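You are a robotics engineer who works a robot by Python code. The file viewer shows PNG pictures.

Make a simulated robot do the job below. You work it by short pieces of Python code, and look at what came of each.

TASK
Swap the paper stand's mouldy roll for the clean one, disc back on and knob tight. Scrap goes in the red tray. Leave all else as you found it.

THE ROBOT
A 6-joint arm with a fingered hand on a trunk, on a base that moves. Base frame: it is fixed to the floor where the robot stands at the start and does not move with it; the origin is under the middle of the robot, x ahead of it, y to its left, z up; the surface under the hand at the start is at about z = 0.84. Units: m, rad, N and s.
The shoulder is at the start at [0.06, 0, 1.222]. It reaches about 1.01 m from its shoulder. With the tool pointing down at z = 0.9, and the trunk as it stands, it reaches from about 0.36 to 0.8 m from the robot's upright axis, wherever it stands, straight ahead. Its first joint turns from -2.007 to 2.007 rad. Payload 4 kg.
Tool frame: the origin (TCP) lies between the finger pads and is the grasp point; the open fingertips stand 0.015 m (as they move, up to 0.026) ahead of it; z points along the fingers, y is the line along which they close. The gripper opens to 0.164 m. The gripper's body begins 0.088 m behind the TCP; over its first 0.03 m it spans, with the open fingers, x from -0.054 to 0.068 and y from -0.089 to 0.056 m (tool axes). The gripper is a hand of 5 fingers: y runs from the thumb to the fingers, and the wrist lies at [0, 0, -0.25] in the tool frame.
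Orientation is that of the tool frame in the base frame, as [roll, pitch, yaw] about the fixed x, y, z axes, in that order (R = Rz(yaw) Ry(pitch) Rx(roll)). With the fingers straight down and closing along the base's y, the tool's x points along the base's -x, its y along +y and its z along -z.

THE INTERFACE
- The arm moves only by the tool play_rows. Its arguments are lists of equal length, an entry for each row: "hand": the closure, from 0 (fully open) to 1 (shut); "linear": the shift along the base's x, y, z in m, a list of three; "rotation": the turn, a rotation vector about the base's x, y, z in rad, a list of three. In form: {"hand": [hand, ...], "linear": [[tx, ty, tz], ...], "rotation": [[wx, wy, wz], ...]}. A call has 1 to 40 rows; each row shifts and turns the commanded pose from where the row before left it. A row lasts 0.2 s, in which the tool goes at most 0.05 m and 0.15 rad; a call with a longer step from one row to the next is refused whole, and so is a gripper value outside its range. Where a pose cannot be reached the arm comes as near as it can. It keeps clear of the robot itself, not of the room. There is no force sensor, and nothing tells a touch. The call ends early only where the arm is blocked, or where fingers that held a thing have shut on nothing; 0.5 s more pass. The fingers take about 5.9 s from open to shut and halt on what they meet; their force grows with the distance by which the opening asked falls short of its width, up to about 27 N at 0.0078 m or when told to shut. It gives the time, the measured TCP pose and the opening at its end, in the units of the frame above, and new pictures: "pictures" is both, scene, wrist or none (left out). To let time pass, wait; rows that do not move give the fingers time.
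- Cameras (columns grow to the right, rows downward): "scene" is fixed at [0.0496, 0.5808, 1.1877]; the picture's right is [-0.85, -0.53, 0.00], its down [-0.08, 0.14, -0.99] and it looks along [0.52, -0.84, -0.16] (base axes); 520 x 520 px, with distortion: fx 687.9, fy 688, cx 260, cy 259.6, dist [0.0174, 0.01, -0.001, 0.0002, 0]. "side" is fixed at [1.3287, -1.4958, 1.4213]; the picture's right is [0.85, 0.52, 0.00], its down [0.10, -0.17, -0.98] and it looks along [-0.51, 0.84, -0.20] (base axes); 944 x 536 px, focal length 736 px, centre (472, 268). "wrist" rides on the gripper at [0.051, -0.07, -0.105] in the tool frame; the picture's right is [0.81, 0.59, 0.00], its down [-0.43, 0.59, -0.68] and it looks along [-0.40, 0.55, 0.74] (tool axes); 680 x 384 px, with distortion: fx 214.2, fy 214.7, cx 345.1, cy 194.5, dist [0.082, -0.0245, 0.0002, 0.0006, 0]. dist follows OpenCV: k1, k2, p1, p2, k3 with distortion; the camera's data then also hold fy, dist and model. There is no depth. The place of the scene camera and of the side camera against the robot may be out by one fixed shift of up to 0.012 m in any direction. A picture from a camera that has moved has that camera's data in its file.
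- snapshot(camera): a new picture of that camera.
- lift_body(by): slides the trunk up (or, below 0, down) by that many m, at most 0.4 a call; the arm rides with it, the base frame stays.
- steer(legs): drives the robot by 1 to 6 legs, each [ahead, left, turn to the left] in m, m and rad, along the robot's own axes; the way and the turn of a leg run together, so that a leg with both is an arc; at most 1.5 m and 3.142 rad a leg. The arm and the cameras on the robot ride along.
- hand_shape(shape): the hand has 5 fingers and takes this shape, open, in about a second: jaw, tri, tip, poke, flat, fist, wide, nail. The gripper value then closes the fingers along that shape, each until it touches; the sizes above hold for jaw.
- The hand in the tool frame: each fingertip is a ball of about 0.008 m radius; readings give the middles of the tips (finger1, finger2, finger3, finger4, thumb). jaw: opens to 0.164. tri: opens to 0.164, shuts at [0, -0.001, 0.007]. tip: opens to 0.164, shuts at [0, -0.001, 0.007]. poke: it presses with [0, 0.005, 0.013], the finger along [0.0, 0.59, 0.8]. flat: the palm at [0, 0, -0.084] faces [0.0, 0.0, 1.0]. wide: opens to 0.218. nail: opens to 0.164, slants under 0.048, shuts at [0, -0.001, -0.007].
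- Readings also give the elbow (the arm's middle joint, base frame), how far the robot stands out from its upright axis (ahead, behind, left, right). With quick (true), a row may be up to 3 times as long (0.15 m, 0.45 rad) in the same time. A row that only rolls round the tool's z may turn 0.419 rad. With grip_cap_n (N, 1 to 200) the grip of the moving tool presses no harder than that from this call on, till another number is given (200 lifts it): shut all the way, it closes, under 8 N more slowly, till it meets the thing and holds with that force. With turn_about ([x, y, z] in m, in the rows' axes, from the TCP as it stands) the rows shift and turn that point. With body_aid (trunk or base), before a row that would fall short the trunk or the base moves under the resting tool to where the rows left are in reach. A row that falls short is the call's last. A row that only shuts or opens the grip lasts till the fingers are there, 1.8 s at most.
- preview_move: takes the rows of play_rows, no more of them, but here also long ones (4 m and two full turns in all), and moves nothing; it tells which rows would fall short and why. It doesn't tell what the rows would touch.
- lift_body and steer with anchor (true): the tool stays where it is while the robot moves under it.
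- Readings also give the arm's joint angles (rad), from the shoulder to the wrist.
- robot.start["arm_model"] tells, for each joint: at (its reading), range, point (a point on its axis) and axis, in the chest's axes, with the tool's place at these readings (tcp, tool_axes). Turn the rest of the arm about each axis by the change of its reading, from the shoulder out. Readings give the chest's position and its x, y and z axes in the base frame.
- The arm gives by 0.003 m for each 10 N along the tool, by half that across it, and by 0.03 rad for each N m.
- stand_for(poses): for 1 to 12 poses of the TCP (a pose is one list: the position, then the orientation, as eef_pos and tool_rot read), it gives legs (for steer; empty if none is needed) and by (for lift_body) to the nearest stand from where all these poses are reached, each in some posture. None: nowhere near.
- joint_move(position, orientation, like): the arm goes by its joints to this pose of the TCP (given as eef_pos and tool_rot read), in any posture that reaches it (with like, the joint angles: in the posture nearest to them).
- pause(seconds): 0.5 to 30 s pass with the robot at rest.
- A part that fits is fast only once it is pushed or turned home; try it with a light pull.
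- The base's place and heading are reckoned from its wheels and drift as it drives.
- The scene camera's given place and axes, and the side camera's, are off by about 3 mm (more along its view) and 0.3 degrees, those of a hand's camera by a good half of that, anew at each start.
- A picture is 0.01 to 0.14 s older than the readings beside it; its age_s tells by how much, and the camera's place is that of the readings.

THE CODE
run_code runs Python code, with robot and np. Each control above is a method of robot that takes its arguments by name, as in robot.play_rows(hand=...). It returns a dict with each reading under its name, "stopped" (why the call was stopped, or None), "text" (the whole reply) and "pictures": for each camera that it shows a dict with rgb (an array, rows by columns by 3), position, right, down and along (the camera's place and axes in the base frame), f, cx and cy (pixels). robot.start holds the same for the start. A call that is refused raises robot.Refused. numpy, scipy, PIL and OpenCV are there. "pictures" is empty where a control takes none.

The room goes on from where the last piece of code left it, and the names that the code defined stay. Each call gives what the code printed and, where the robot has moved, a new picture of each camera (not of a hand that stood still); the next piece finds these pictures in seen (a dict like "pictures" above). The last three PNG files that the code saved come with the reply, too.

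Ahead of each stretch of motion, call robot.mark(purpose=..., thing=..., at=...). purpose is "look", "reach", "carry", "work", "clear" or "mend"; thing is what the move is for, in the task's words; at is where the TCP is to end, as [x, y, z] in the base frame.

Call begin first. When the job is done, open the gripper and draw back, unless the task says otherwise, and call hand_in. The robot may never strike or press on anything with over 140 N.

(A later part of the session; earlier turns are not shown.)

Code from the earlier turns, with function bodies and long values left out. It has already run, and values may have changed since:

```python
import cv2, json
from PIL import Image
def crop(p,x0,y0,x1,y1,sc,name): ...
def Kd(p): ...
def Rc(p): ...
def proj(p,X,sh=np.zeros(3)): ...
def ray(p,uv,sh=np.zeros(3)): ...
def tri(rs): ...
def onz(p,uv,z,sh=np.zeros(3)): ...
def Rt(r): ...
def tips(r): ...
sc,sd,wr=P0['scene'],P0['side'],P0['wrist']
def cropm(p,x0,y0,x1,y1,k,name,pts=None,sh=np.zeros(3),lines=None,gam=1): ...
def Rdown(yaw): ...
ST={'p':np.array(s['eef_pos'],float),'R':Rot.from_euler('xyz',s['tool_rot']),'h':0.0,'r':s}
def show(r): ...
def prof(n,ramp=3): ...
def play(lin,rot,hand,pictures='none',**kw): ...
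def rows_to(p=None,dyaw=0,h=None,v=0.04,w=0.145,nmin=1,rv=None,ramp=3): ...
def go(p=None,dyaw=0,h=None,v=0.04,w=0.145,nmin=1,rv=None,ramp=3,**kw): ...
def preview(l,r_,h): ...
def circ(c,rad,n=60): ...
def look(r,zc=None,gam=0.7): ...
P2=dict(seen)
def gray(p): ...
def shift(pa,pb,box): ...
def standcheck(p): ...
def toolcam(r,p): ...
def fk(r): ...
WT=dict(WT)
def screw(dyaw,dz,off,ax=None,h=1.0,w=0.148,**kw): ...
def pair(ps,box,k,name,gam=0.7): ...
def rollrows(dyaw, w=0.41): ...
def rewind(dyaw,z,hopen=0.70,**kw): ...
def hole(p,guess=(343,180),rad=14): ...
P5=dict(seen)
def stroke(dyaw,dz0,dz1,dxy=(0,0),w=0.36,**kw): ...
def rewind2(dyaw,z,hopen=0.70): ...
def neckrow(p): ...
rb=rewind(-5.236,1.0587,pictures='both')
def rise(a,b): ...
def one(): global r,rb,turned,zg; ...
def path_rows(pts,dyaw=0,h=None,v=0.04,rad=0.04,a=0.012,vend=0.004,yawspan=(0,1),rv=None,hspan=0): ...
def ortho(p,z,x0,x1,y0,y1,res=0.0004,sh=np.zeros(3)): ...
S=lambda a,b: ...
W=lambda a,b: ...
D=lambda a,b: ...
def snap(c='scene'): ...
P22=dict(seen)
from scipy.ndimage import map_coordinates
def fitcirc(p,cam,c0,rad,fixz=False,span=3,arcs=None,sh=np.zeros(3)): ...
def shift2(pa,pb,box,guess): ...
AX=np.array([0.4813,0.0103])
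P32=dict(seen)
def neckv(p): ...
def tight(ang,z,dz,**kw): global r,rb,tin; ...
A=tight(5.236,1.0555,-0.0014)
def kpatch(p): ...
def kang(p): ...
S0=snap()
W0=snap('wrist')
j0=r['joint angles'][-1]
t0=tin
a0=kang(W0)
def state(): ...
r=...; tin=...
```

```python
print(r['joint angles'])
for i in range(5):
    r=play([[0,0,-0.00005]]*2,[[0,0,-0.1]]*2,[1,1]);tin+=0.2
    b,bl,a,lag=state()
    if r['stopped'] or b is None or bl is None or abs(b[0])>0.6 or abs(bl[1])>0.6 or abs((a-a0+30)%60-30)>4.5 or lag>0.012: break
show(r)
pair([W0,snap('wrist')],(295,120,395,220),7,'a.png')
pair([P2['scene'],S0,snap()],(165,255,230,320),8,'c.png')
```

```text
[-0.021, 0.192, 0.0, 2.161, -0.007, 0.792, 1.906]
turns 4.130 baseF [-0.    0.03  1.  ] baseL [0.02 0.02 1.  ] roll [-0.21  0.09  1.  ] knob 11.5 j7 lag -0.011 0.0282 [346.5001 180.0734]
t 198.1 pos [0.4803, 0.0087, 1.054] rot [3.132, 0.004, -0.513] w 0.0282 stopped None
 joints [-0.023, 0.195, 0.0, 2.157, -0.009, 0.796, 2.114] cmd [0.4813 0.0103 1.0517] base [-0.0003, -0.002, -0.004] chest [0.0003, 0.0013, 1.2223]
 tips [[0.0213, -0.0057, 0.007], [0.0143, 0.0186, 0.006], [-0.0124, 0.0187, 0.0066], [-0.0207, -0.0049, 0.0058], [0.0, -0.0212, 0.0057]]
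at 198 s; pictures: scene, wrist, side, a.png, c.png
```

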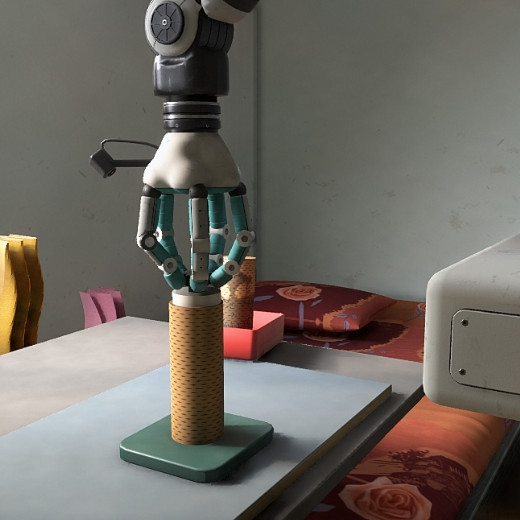

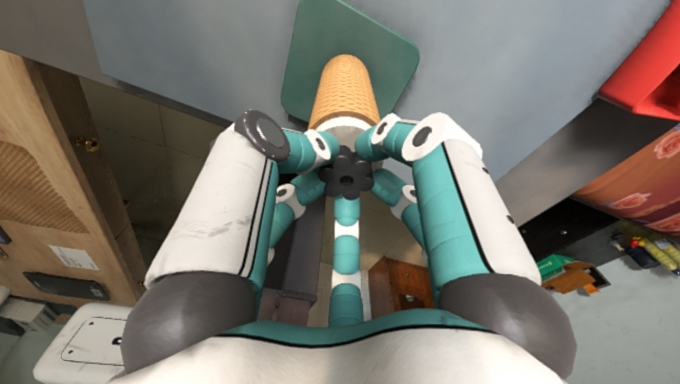

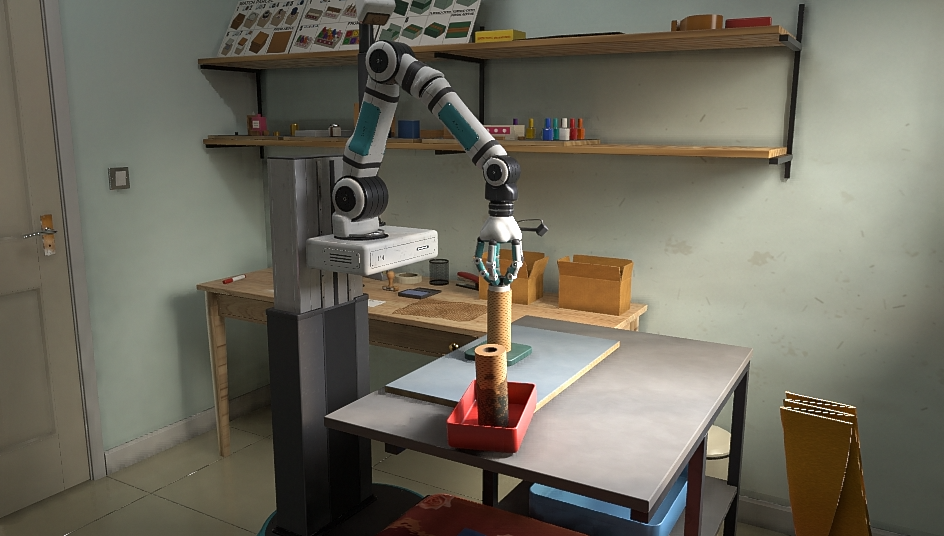

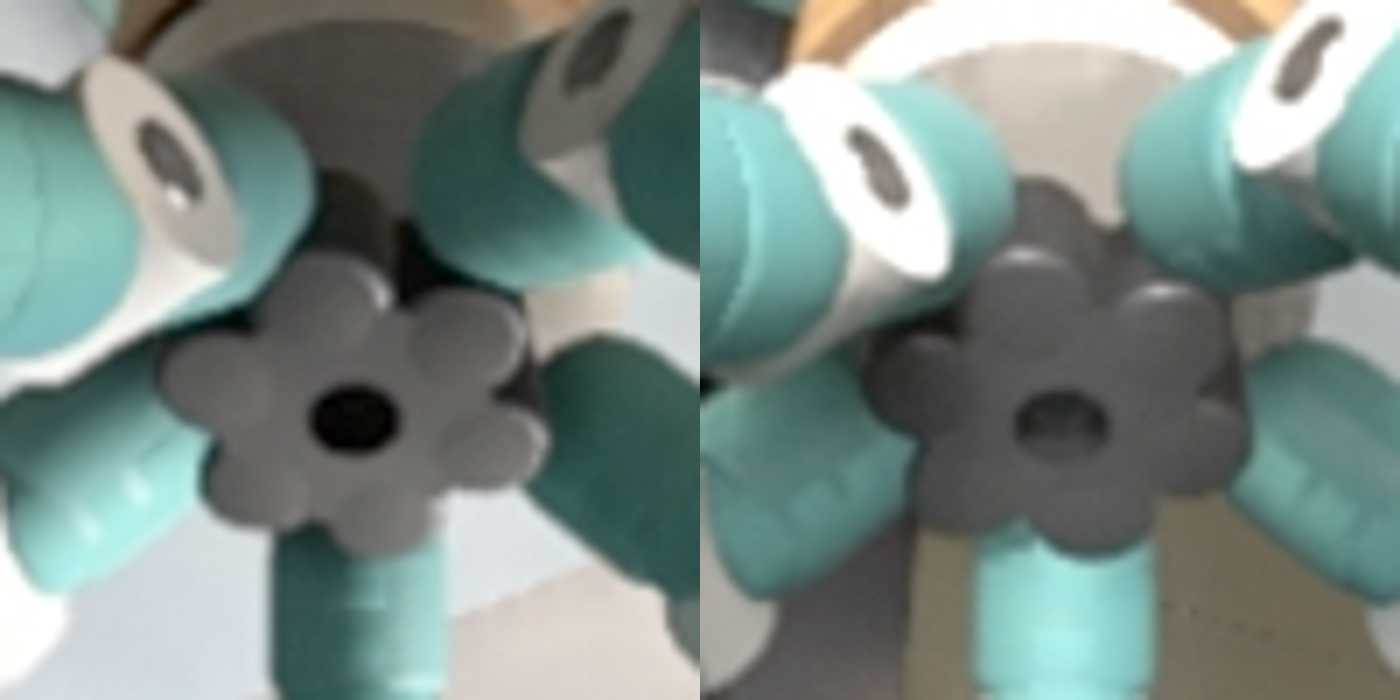

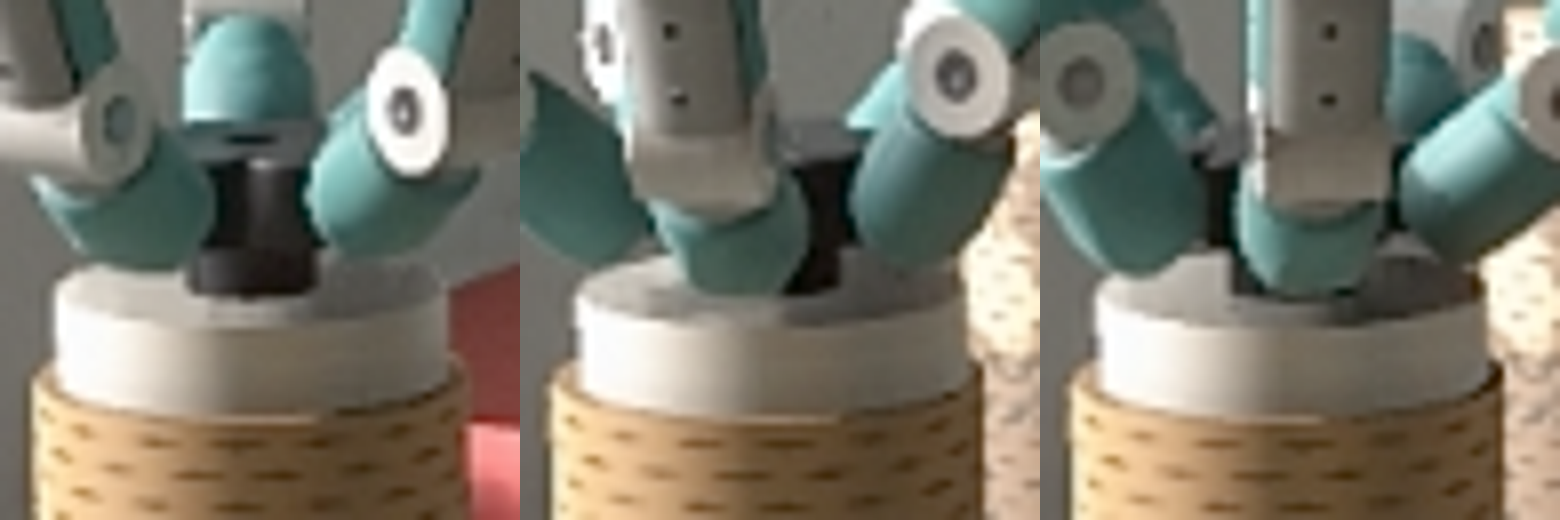

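```python
Ws=[snap('wrist')]
for i in range(3):
    r=play([[0,0,-0.00003]]*3,[[0,0,-0.093]]*3,[1]*3);tin+=0.279
    b,bl,a,lag=state();Ws.append(snap('wrist'))
    if r['stopped'] or b is None or bl is None or abs(b[0])>0.6 or abs(bl[1])>0.6 or abs((a-a0+30)%60-30)>9 or lag>0.012: break
show(r)
pair(Ws,(305,130,385,220),5,'a.png')
pair([P2['scene'],S0,snap()],(165,255,230,320),8,'c.png');print(neckv(snap()))
```

```text
turns 4.174 baseF [-0.02  0.05  1.  ] baseL [0.02 0.03 1.  ] roll [-0.27  0.07  1.  ] knob 15.0 j7 lag 0.003 0.0283 [344.2478 180.4413]
turns 4.219 baseF [-0.    0.05  1.  ] baseL [0.03 0.02 1.  ] roll [-0.31  0.1   1.  ] knob 10.0 j7 lag 0.005 0.0294 [344.5388 181.3843]
turns 4.263 baseF [-0.02  0.04  1.  ] baseL [0.02 0.01 1.  ] roll [-0.37  0.12  1.  ] knob 12.5 j7 lag 0.017 0.0295 [346.3429 179.2573]
t 201.4 pos [0.4803, 0.0082, 1.0539] rot [3.133, 0.005, -1.342] w 0.0295 stopped None
 joints [-0.016, 0.194, 0.0, 2.159, 0.007, 0.798, 2.923] cmd [0.4813 0.0103 1.0514] base [-0.0003, -0.002, -0.004] chest [0.0009, 0.0014, 1.2223]
 tips [[0.022, -0.0069, 0.0072], [0.0152, 0.018, 0.0054], [-0.0116, 0.0187, 0.0062], [-0.0202, -0.005, 0.0061], [0.0003, -0.0208, 0.0062]]
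291.72
at 201 s; pictures: scene, wrist, side, a.png, c.png
```

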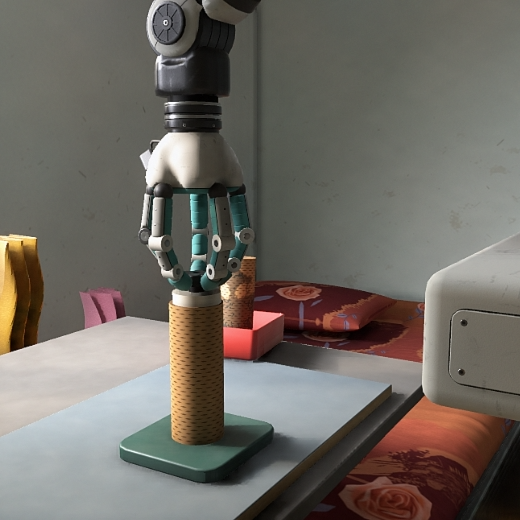

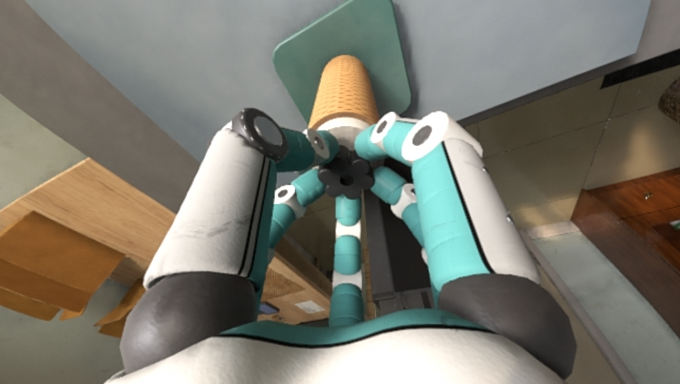

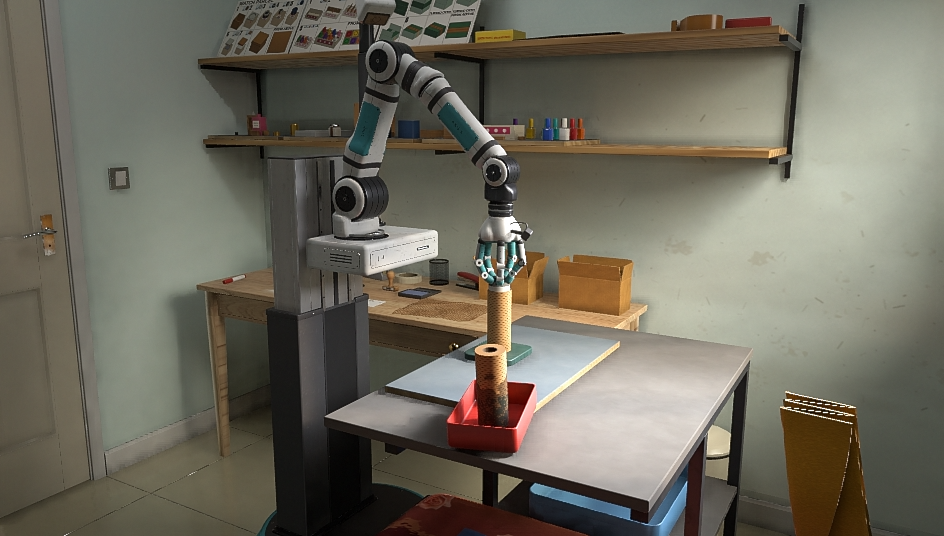

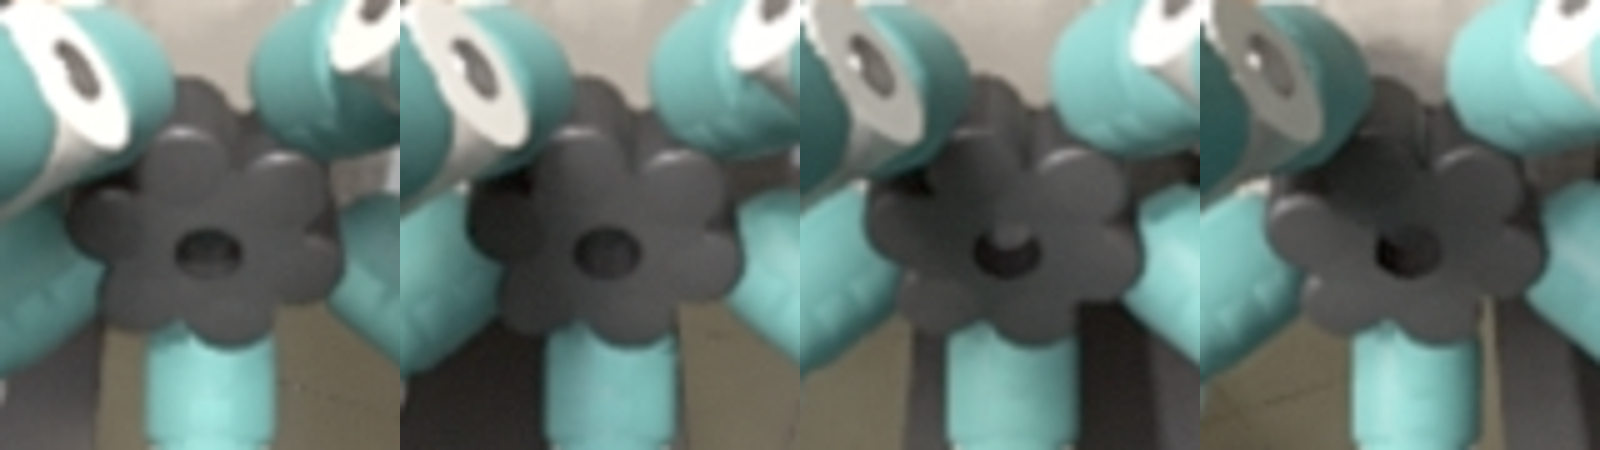

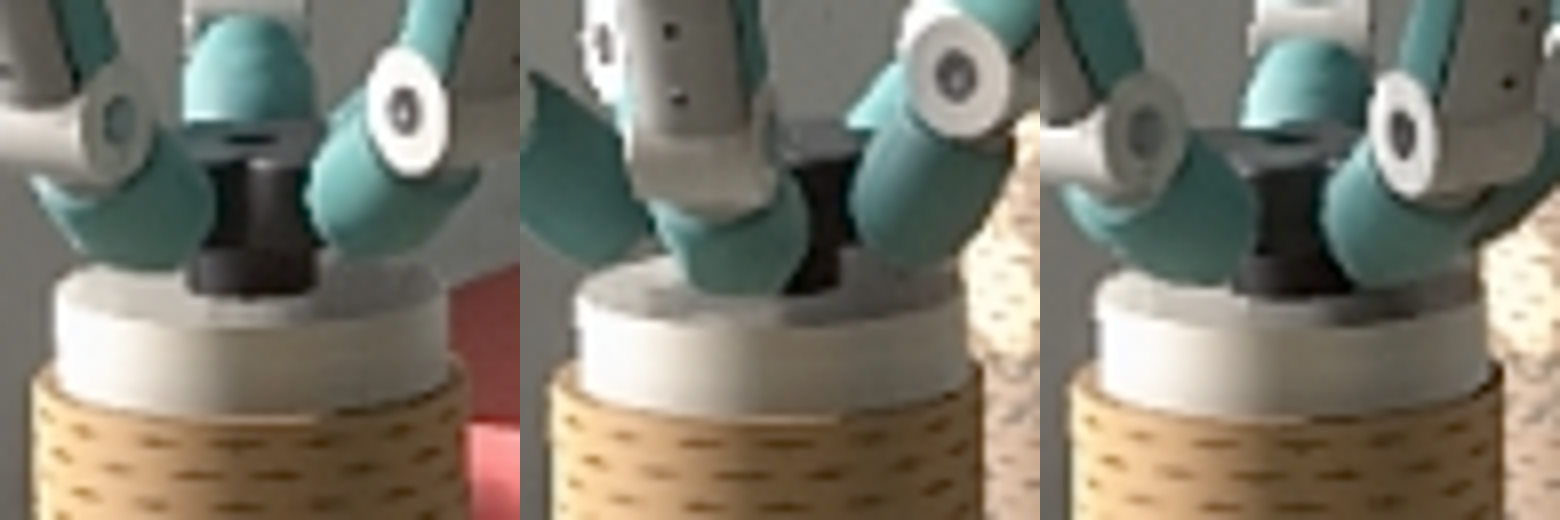

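```python
def kang2(p,c0=(346.3,180.3)):
    q=dict(WT);q['rgb']=p['rgb'];c=onz(WT,c0,0.0)
    a=ortho(q,0.0,c[0]-0.022,c[0]+0.02199,c[1]-0.02199,c[1]+0.022,res=0.0002).astype(np.float32)
    a=cv2.GaussianBlur(np.log(a+15),(0,0),1.5);gx=cv2.Sobel(a,-1,1,0);gy=cv2.Sobel(a,-1,0,1)
    th=np.radians(np.arange(0,60,0.5))[:,None,None];A=th+np.arange(6)[None,:,None]*np.pi/3;B=A+np.radians(np.linspace(-85,85,23))[None,None]
    U=110+(0.0122*np.cos(A)+0.0053*np.cos(B))/0.0002;V=110+(0.0122*np.sin(A)+0.0053*np.sin(B))/0.0002;best=(-1,)
    H=np.linspace(0,2*np.pi,40)
    for du in range(-9,10):
        for dv in range(-9,10):
            ui=np.round(U+du).astype(int);vi=np.round(V+dv).astype(int)
            g=np.sqrt(np.linalg.norm(gx[vi,ui]*np.cos(B)[...,None]+gy[vi,ui]*np.sin(B)[...,None],axis=-1)).sum((1,2))
            hu=np.round(110+du+20.5*np.cos(H)).astype(int);hv=np.round(110+dv+20.5*np.sin(H)).astype(int)
            g=g+np.sqrt(np.linalg.norm(gx[hv,hu]*np.cos(H)[:,None]+gy[hv,hu]*np.sin(H)[:,None],axis=-1)).sum()
            if g.max()>best[0]: best=(g.max(),g.argmax()*0.5,du,dv)
    return best[1]
print([kang2(p) for p in [W0]+Ws]);kang=kang2
print('yaw cmd',ST['R'].as_euler('xyz')[2],'read',r['tool_rot'][2])
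robot.mark(purpose='work',thing='knob',at=[0.48,0.009,1.053])
rb=rewind(2.18,1.0538,pictures='both');print('open',kang(rb['pictures']['wrist']),rb['tool_rot'],ST['R'].as_euler('xyz')[2])
r=play([[0,0,0],[0,0,-0.001],[0,0,-0.001]],[[0,0,0],[0,0,-0.09],[0,0,-0.09]],[1,1,1],grip_cap_n=20);tin+=0.1
j0=r['joint angles'][-1];t0=tin;b,bl,a1,lag=state();Ws2=[rb['pictures']['wrist'],snap('wrist')]
for i in range(2):
    if r['stopped'] or b is None or bl is None or abs(b[0])>0.6 or abs(bl[1])>0.6 or a1>19: break
    r=play([[0,0,0]]*2,[[0,0,-0.1]]*2,[1]*2);tin+=0.2
    b,bl,a1,lag=state();Ws2.append(snap('wrist'));print('yaw cmd',ST['R'].as_euler('xyz')[2],'read',r['tool_rot'][2])
show(r)
pair(Ws2,(305,130,385,220),5,'a.png')
```

```text
[np.float64(6.5), np.float64(9.0), np.float64(8.0), np.float64(11.0), np.float64(14.0)]
yaw cmd -1.343821506084006 read -1.342
open 9.5 [-3.134, 0.007, 0.831] 0.836210965658446
turns 4.279 baseF [-0.05  0.05  1.  ] baseL [-0.01  0.01  1.  ] roll [-0.51  0.08  1.  ] knob 16.0 j7 lag 0.000 0.0284 [351.0416 181.1355]
turns 4.311 baseF [-0.07  0.05  1.  ] baseL [-0.01  0.02  1.  ] roll [-0.59  0.08  1.  ] knob 15.0 j7 lag 0.008 0.028 [350.9643 180.6887]
yaw cmd 0.4562109656584459 read 0.466
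turns 4.343 baseF [-0.1   0.04  1.  ] baseL [-0.05 -0.02  1.  ] roll [-0.64  0.06  1.  ] knob 16.0 j7 lag 0.011 0.0281 [350.211 180.649]
yaw cmd 0.2562109656584459 read 0.269
t 208.4 pos [0.4765, 0.0102, 1.0529] rot [-3.131, 0.008, 0.269] w 0.0281 stopped None
 joints [-0.014, 0.192, 0.0, 2.164, 0.012, 0.794, 1.309] cmd [0.4813 0.0103 1.0518] base [-0.0003, -0.002, -0.004] chest [-0.0003, 0.002, 1.2222]
 tips [[0.0206, -0.0094, 0.0059], [0.0155, 0.0186, 0.006], [-0.0115, 0.0167, 0.0058], [-0.0169, -0.0043, 0.006], [0.0003, -0.0192, 0.0044]]
at 208 s; pictures: scene, wrist, side, a.png
```

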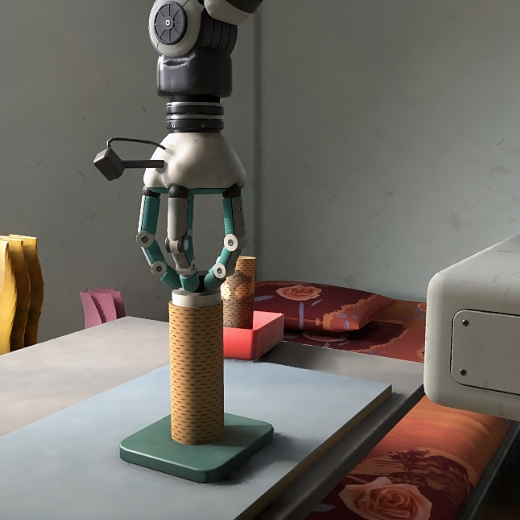

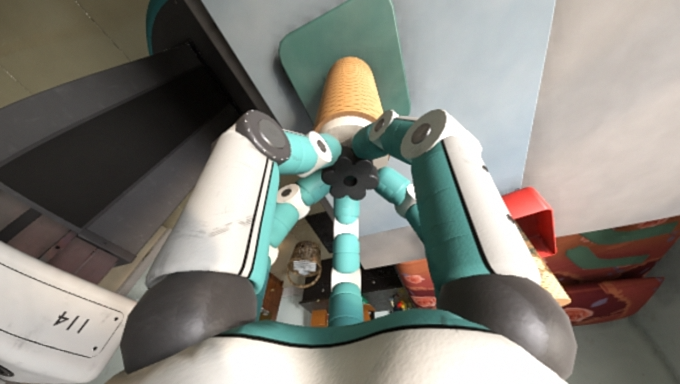

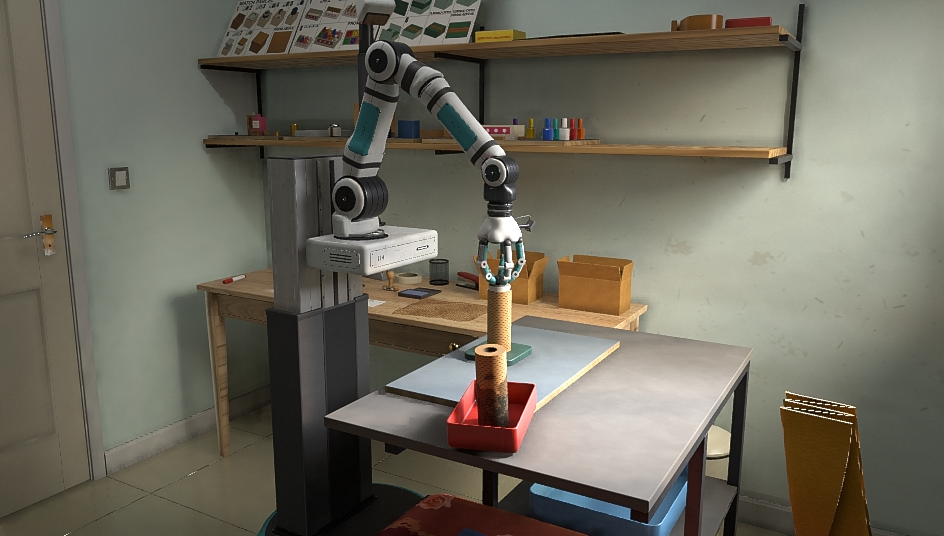

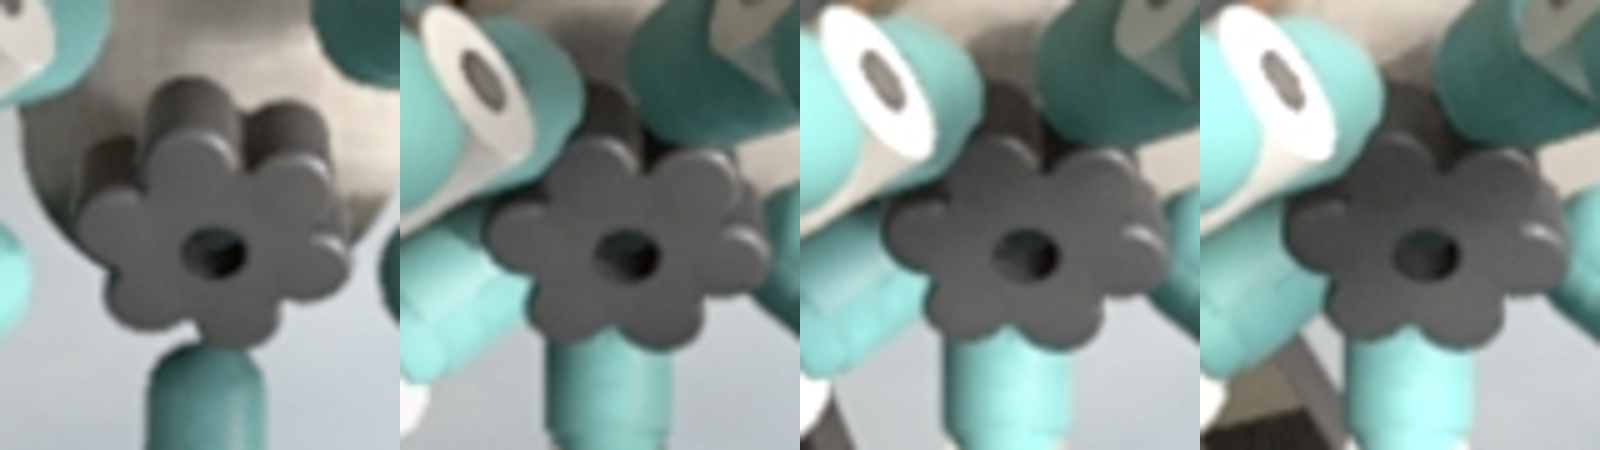

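```python
Ws3=[snap('wrist')]
for i in range(3):
    r=play([[0,0,0]]*2,[[0,0,-0.09]]*2,[1]*2);tin+=0.18
    b,bl,a1,lag=state();Ws3.append(snap('wrist'));a2=kang2(Ws3[-1],(349.5,180.7));yl=r['tool_rot'][2]-ST['R'].as_euler('xyz')[2];print('  knob',a2,'yaw lag',yl)
    if r['stopped'] or b is None or bl is None or abs(b[0])>0.6 or abs(bl[1])>0.6 or a2>21 or yl>0.022: break
show(r)
pair(Ws3,(305,130,385,220),5,'a.png')
pair([P2['scene'],S0,snap()],(165,255,230,320),8,'c.png');print(neckv(snap()))
```

```text
turns 4.371 baseF [-0.18  0.08  1.  ] baseL [-0.03 -0.02  1.  ] roll [-0.71  0.09  1.  ] knob 16.0 j7 lag 0.023 0.0279 [350.7022 181.0396]
  knob 16.0 yaw lag 0.02078903434155402
turns 4.400 baseF [-2.29  0.16  1.  ] baseL [-1.14 -0.37  0.99] roll [-2.1   0.05  1.  ] knob 12.5 j7 lag 0.022 0.028 [353.0749 179.7681]
  knob 17.5 yaw lag 0.01678903434155396
t 210.0 pos [0.477, 0.0109, 1.0524] rot [-3.131, 0.005, -0.087] w 0.028 stopped None
 joints [-0.014, 0.19, 0.0, 2.168, 0.017, 0.789, 1.658] cmd [0.4813 0.0103 1.0518] base [-0.0003, -0.002, -0.004] chest [-0.0002, 0.0014, 1.2227]
 tips [[0.0215, -0.0102, 0.007], [0.0104, 0.0198, 0.0051], [-0.0106, 0.0167, 0.0049], [-0.0161, -0.0054, 0.0058], [0.0003, -0.0188, 0.0064]]
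291.89
at 210 s; pictures: scene, wrist, side, a.png, c.png
```

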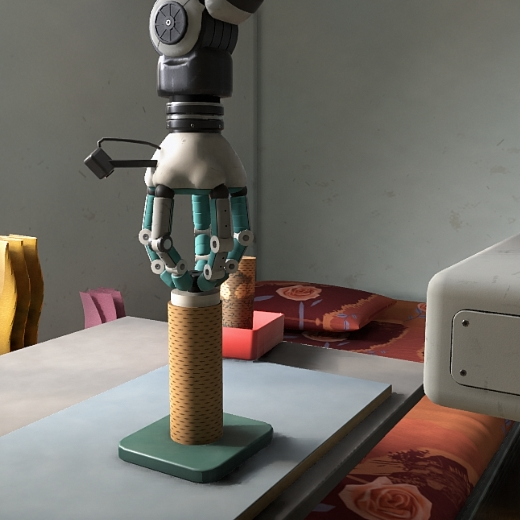

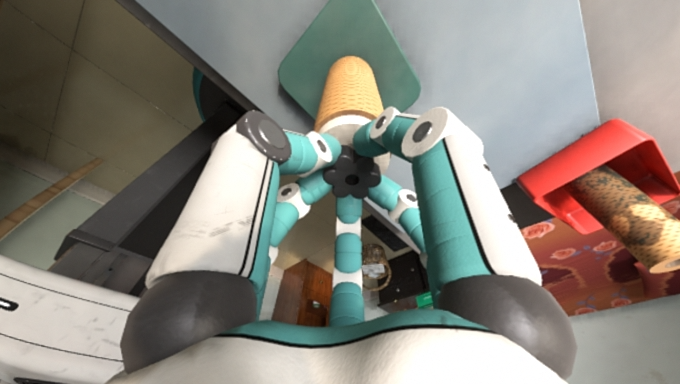

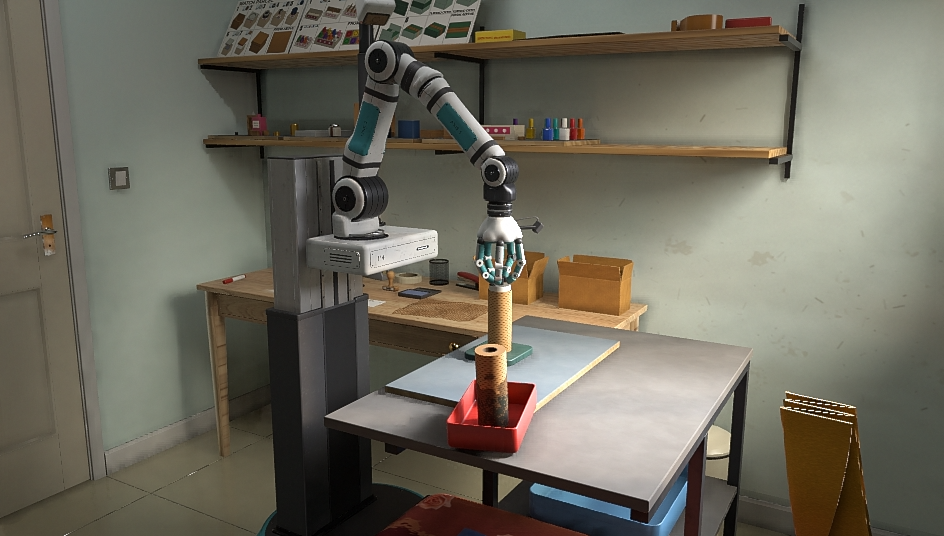

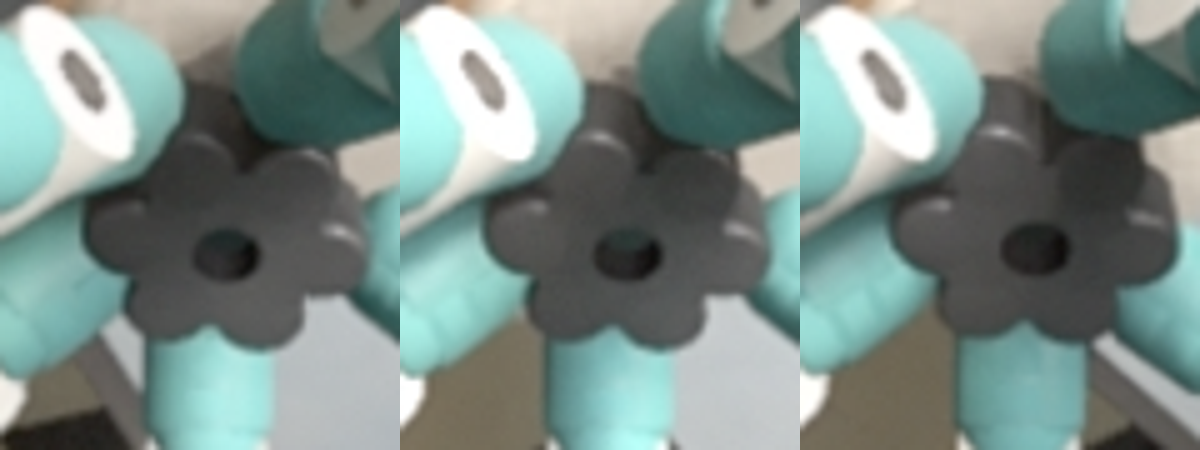

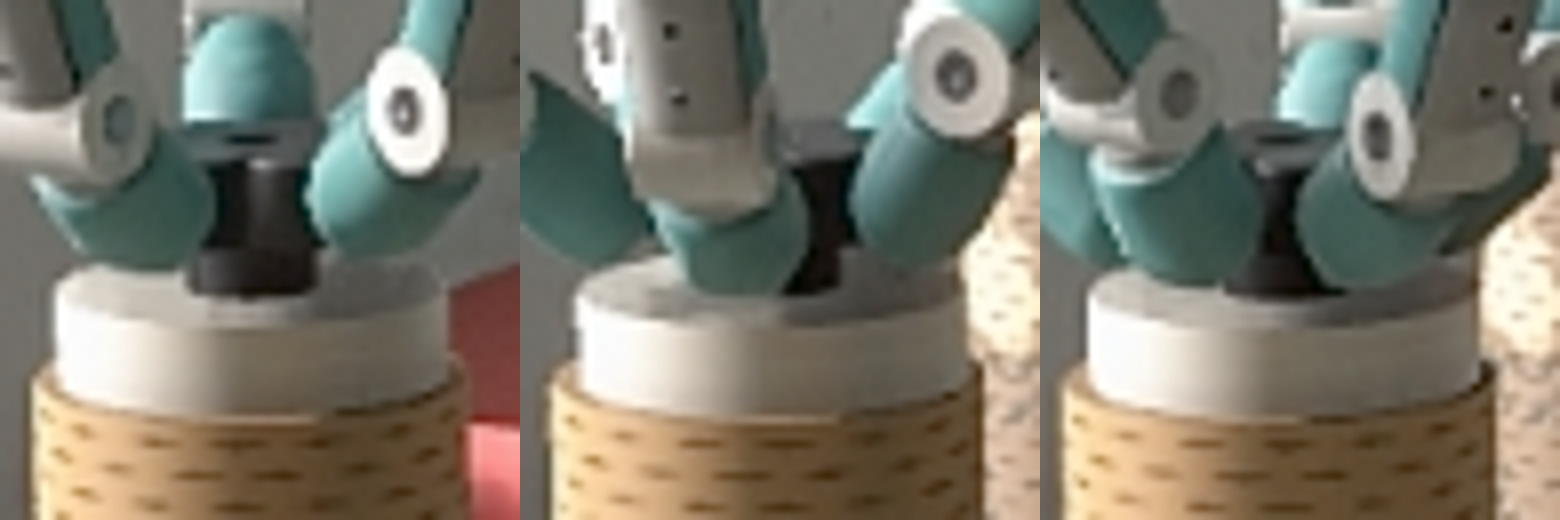

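```python
robot.mark(purpose='clear',thing='knob',at=[0.49,0.05,1.19])
r=play([[0,0,0]],[[0,0,0]],[0.66],pictures='both');ro=r
r=play(*path_rows([[*AX,1.13],[0.49,0.05,1.19]],h=0.0,v=0.02,a=0.006),pictures='both')
if r['grip_width']<0.15: r=play([[0,0,0]],[[0,0,0]],[0.0],pictures='both')
show(r);sn=snap();standcheck(sn);print('neck',neckv(sc),neckv(sn),'tray',shift(sc,sn,(258,312,290,362)))
pair([sc,sn],(110,245,300,495),4,'a.png')
pair([sd,snap('side')],(435,265,645,465),3.7,'b.png')
pair([sc,sn],(165,255,230,320),10,'c.png')
```

```text
t 214.4 pos [0.487, 0.0465, 1.1904] rot [-3.135, 0.01, -0.109] w 0.1634 stopped None
 joints [-0.101, 0.021, 0.0, 1.981, 0.01, 1.145, 1.778] cmd [0.49 0.05 1.19] base [-0.0003, -0.002, -0.004] chest [0.001, 0.0012, 1.2233]
 tips [[0.0859, -0.0276, 0.0061], [0.0531, 0.0728, 0.0064], [-0.0529, 0.0729, 0.0054], [-0.0851, -0.0278, 0.0056], [-0.0005, -0.0909, 0.0058]]
baseL [-0.73 -0.48  0.99] baseF [-1.73 -0.17  1.  ] baseR [-0.49  0.18  1.  ] 
neck 291.54 291.68 tray [ 0.08 -0.08  1.  ]
at 214 s; pictures: scene, wrist, side, a.png, b.png, c.png
```

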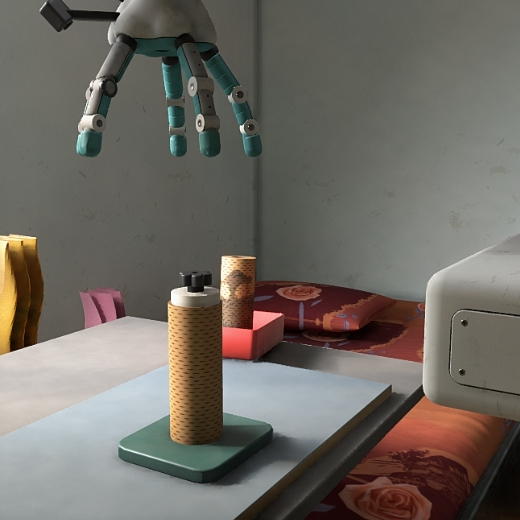

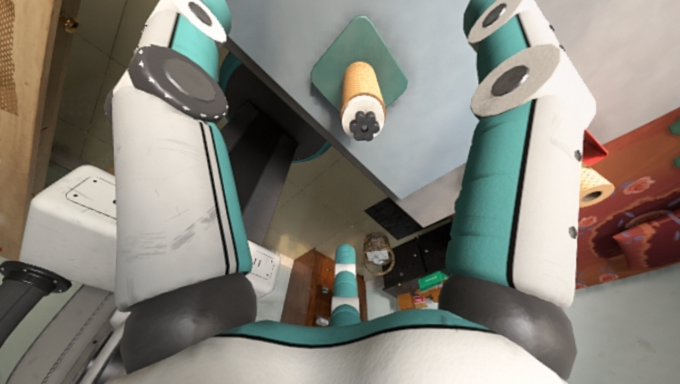

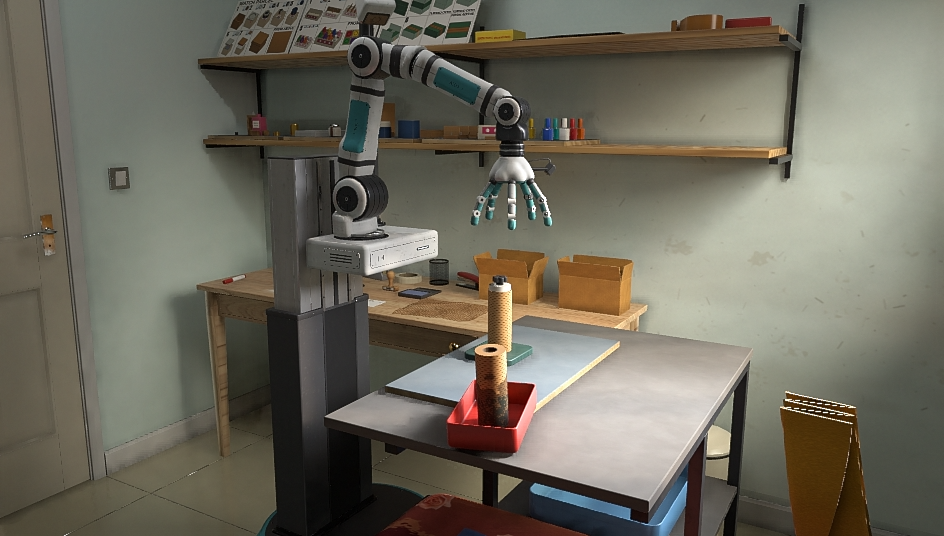

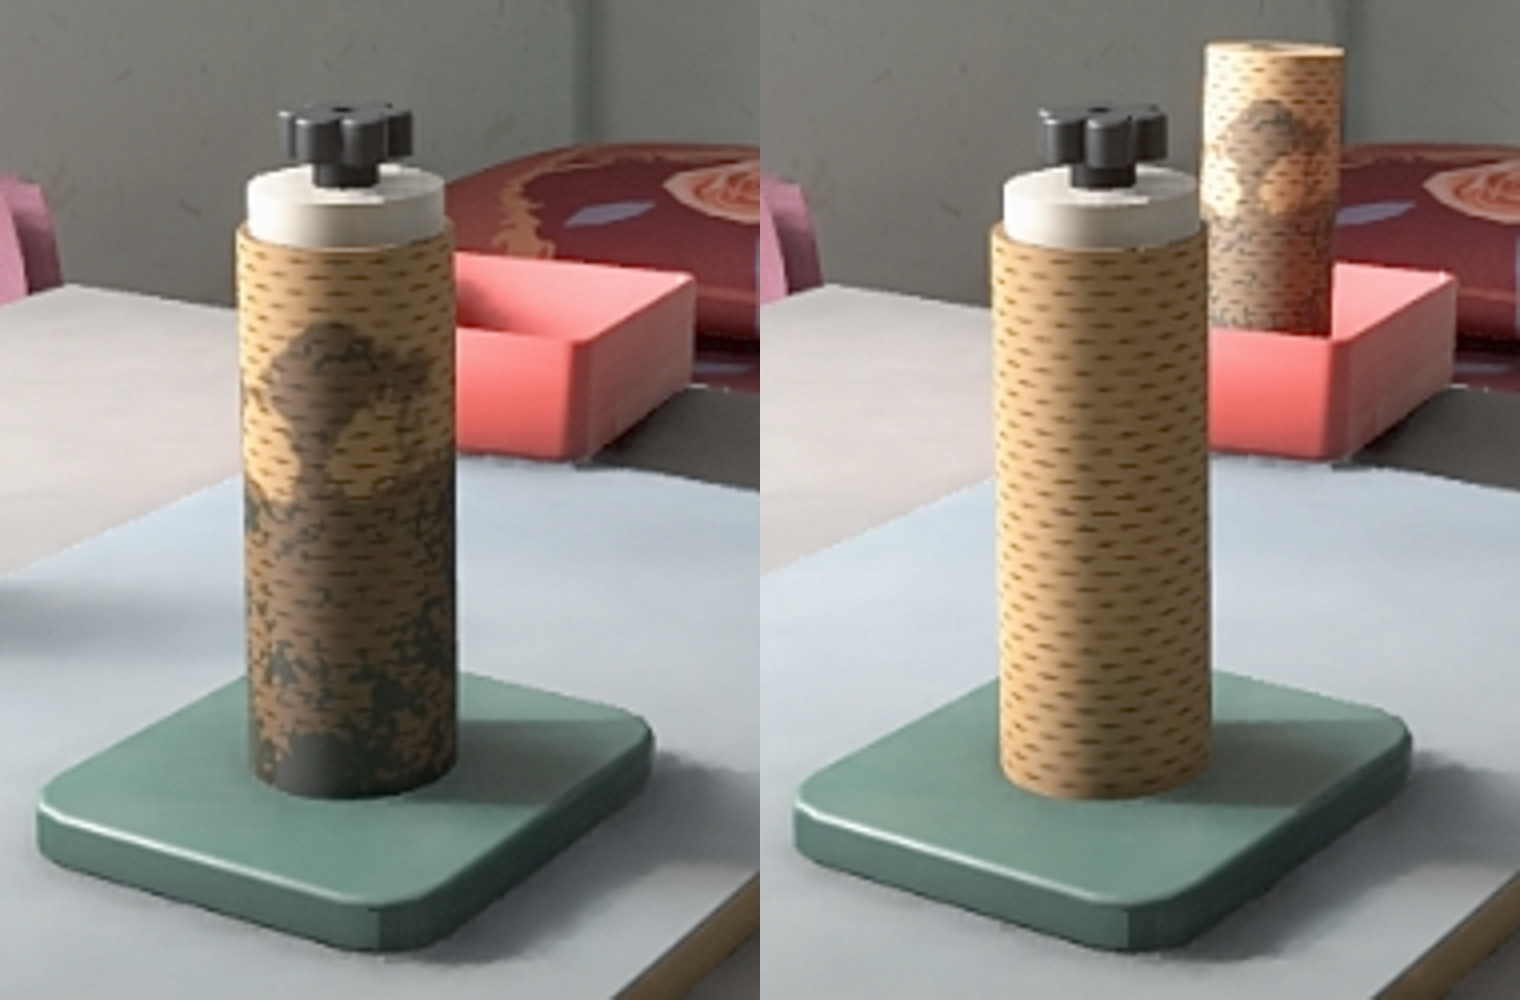

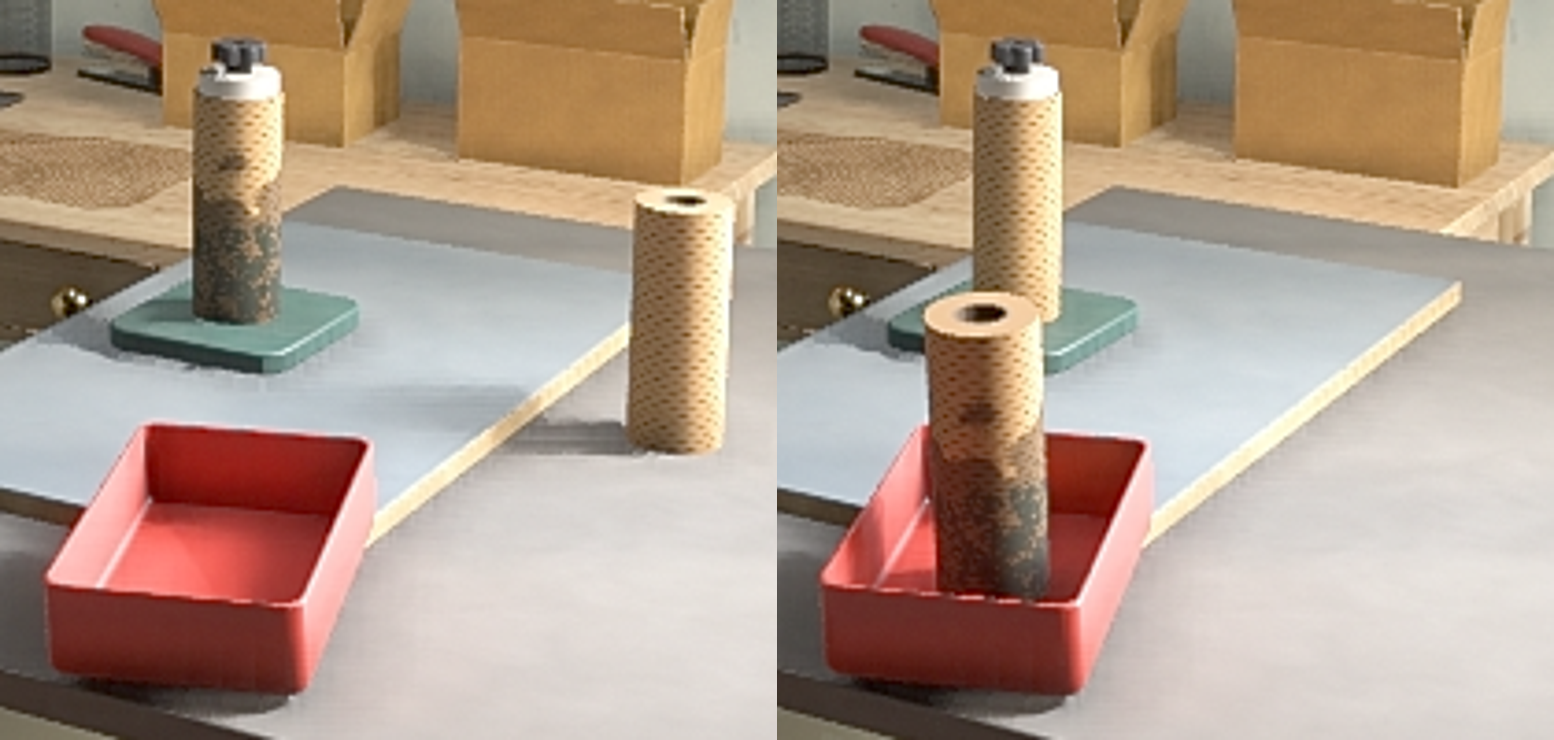

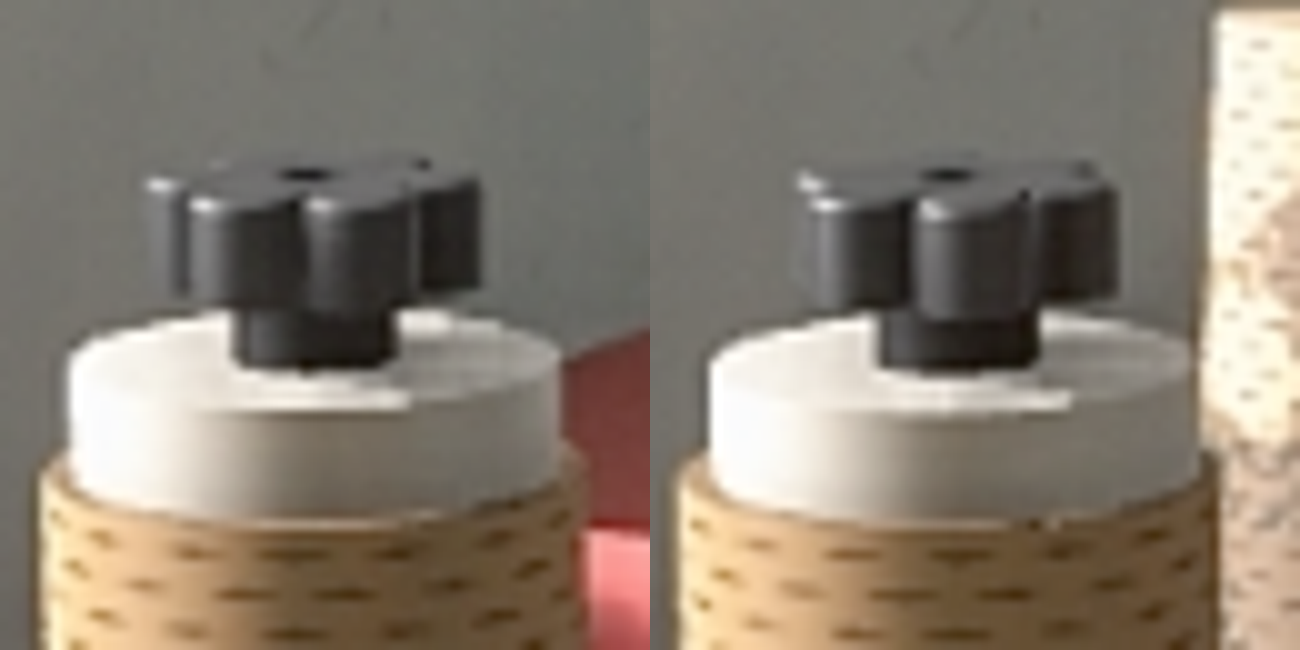

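```python
print('gripped',kang2(Ws3[-1],(351.5,180)),'released',kang2(ro['pictures']['wrist'],(348.5,180)),ro['tool_rot'])
ims=[ortho(p,1.0545,0.453,0.513,-0.022,0.038,res=0.00015) for p in(Ws3[-1],ro['pictures']['wrist'],snap('wrist'))]
Image.fromarray((255*(np.hstack(ims)/255.)**0.6).astype(np.uint8)).save('a.png')
print('old roll since set down',shift(P22['scene'],snap(),(226,258,258,325)))
```

```text
gripped 17.5 released 22.5 [-3.135, 0.01, -0.111]
old roll since set down [ 0.11 -0.04  1.  ]
at 214 s; pictures: a.png
```

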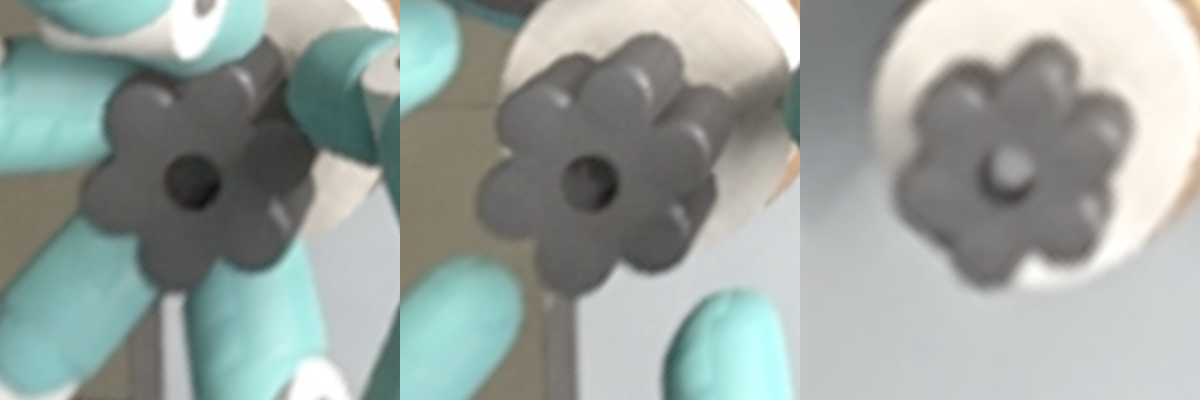

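Request:
hand_in()

```text
Handed in.
```

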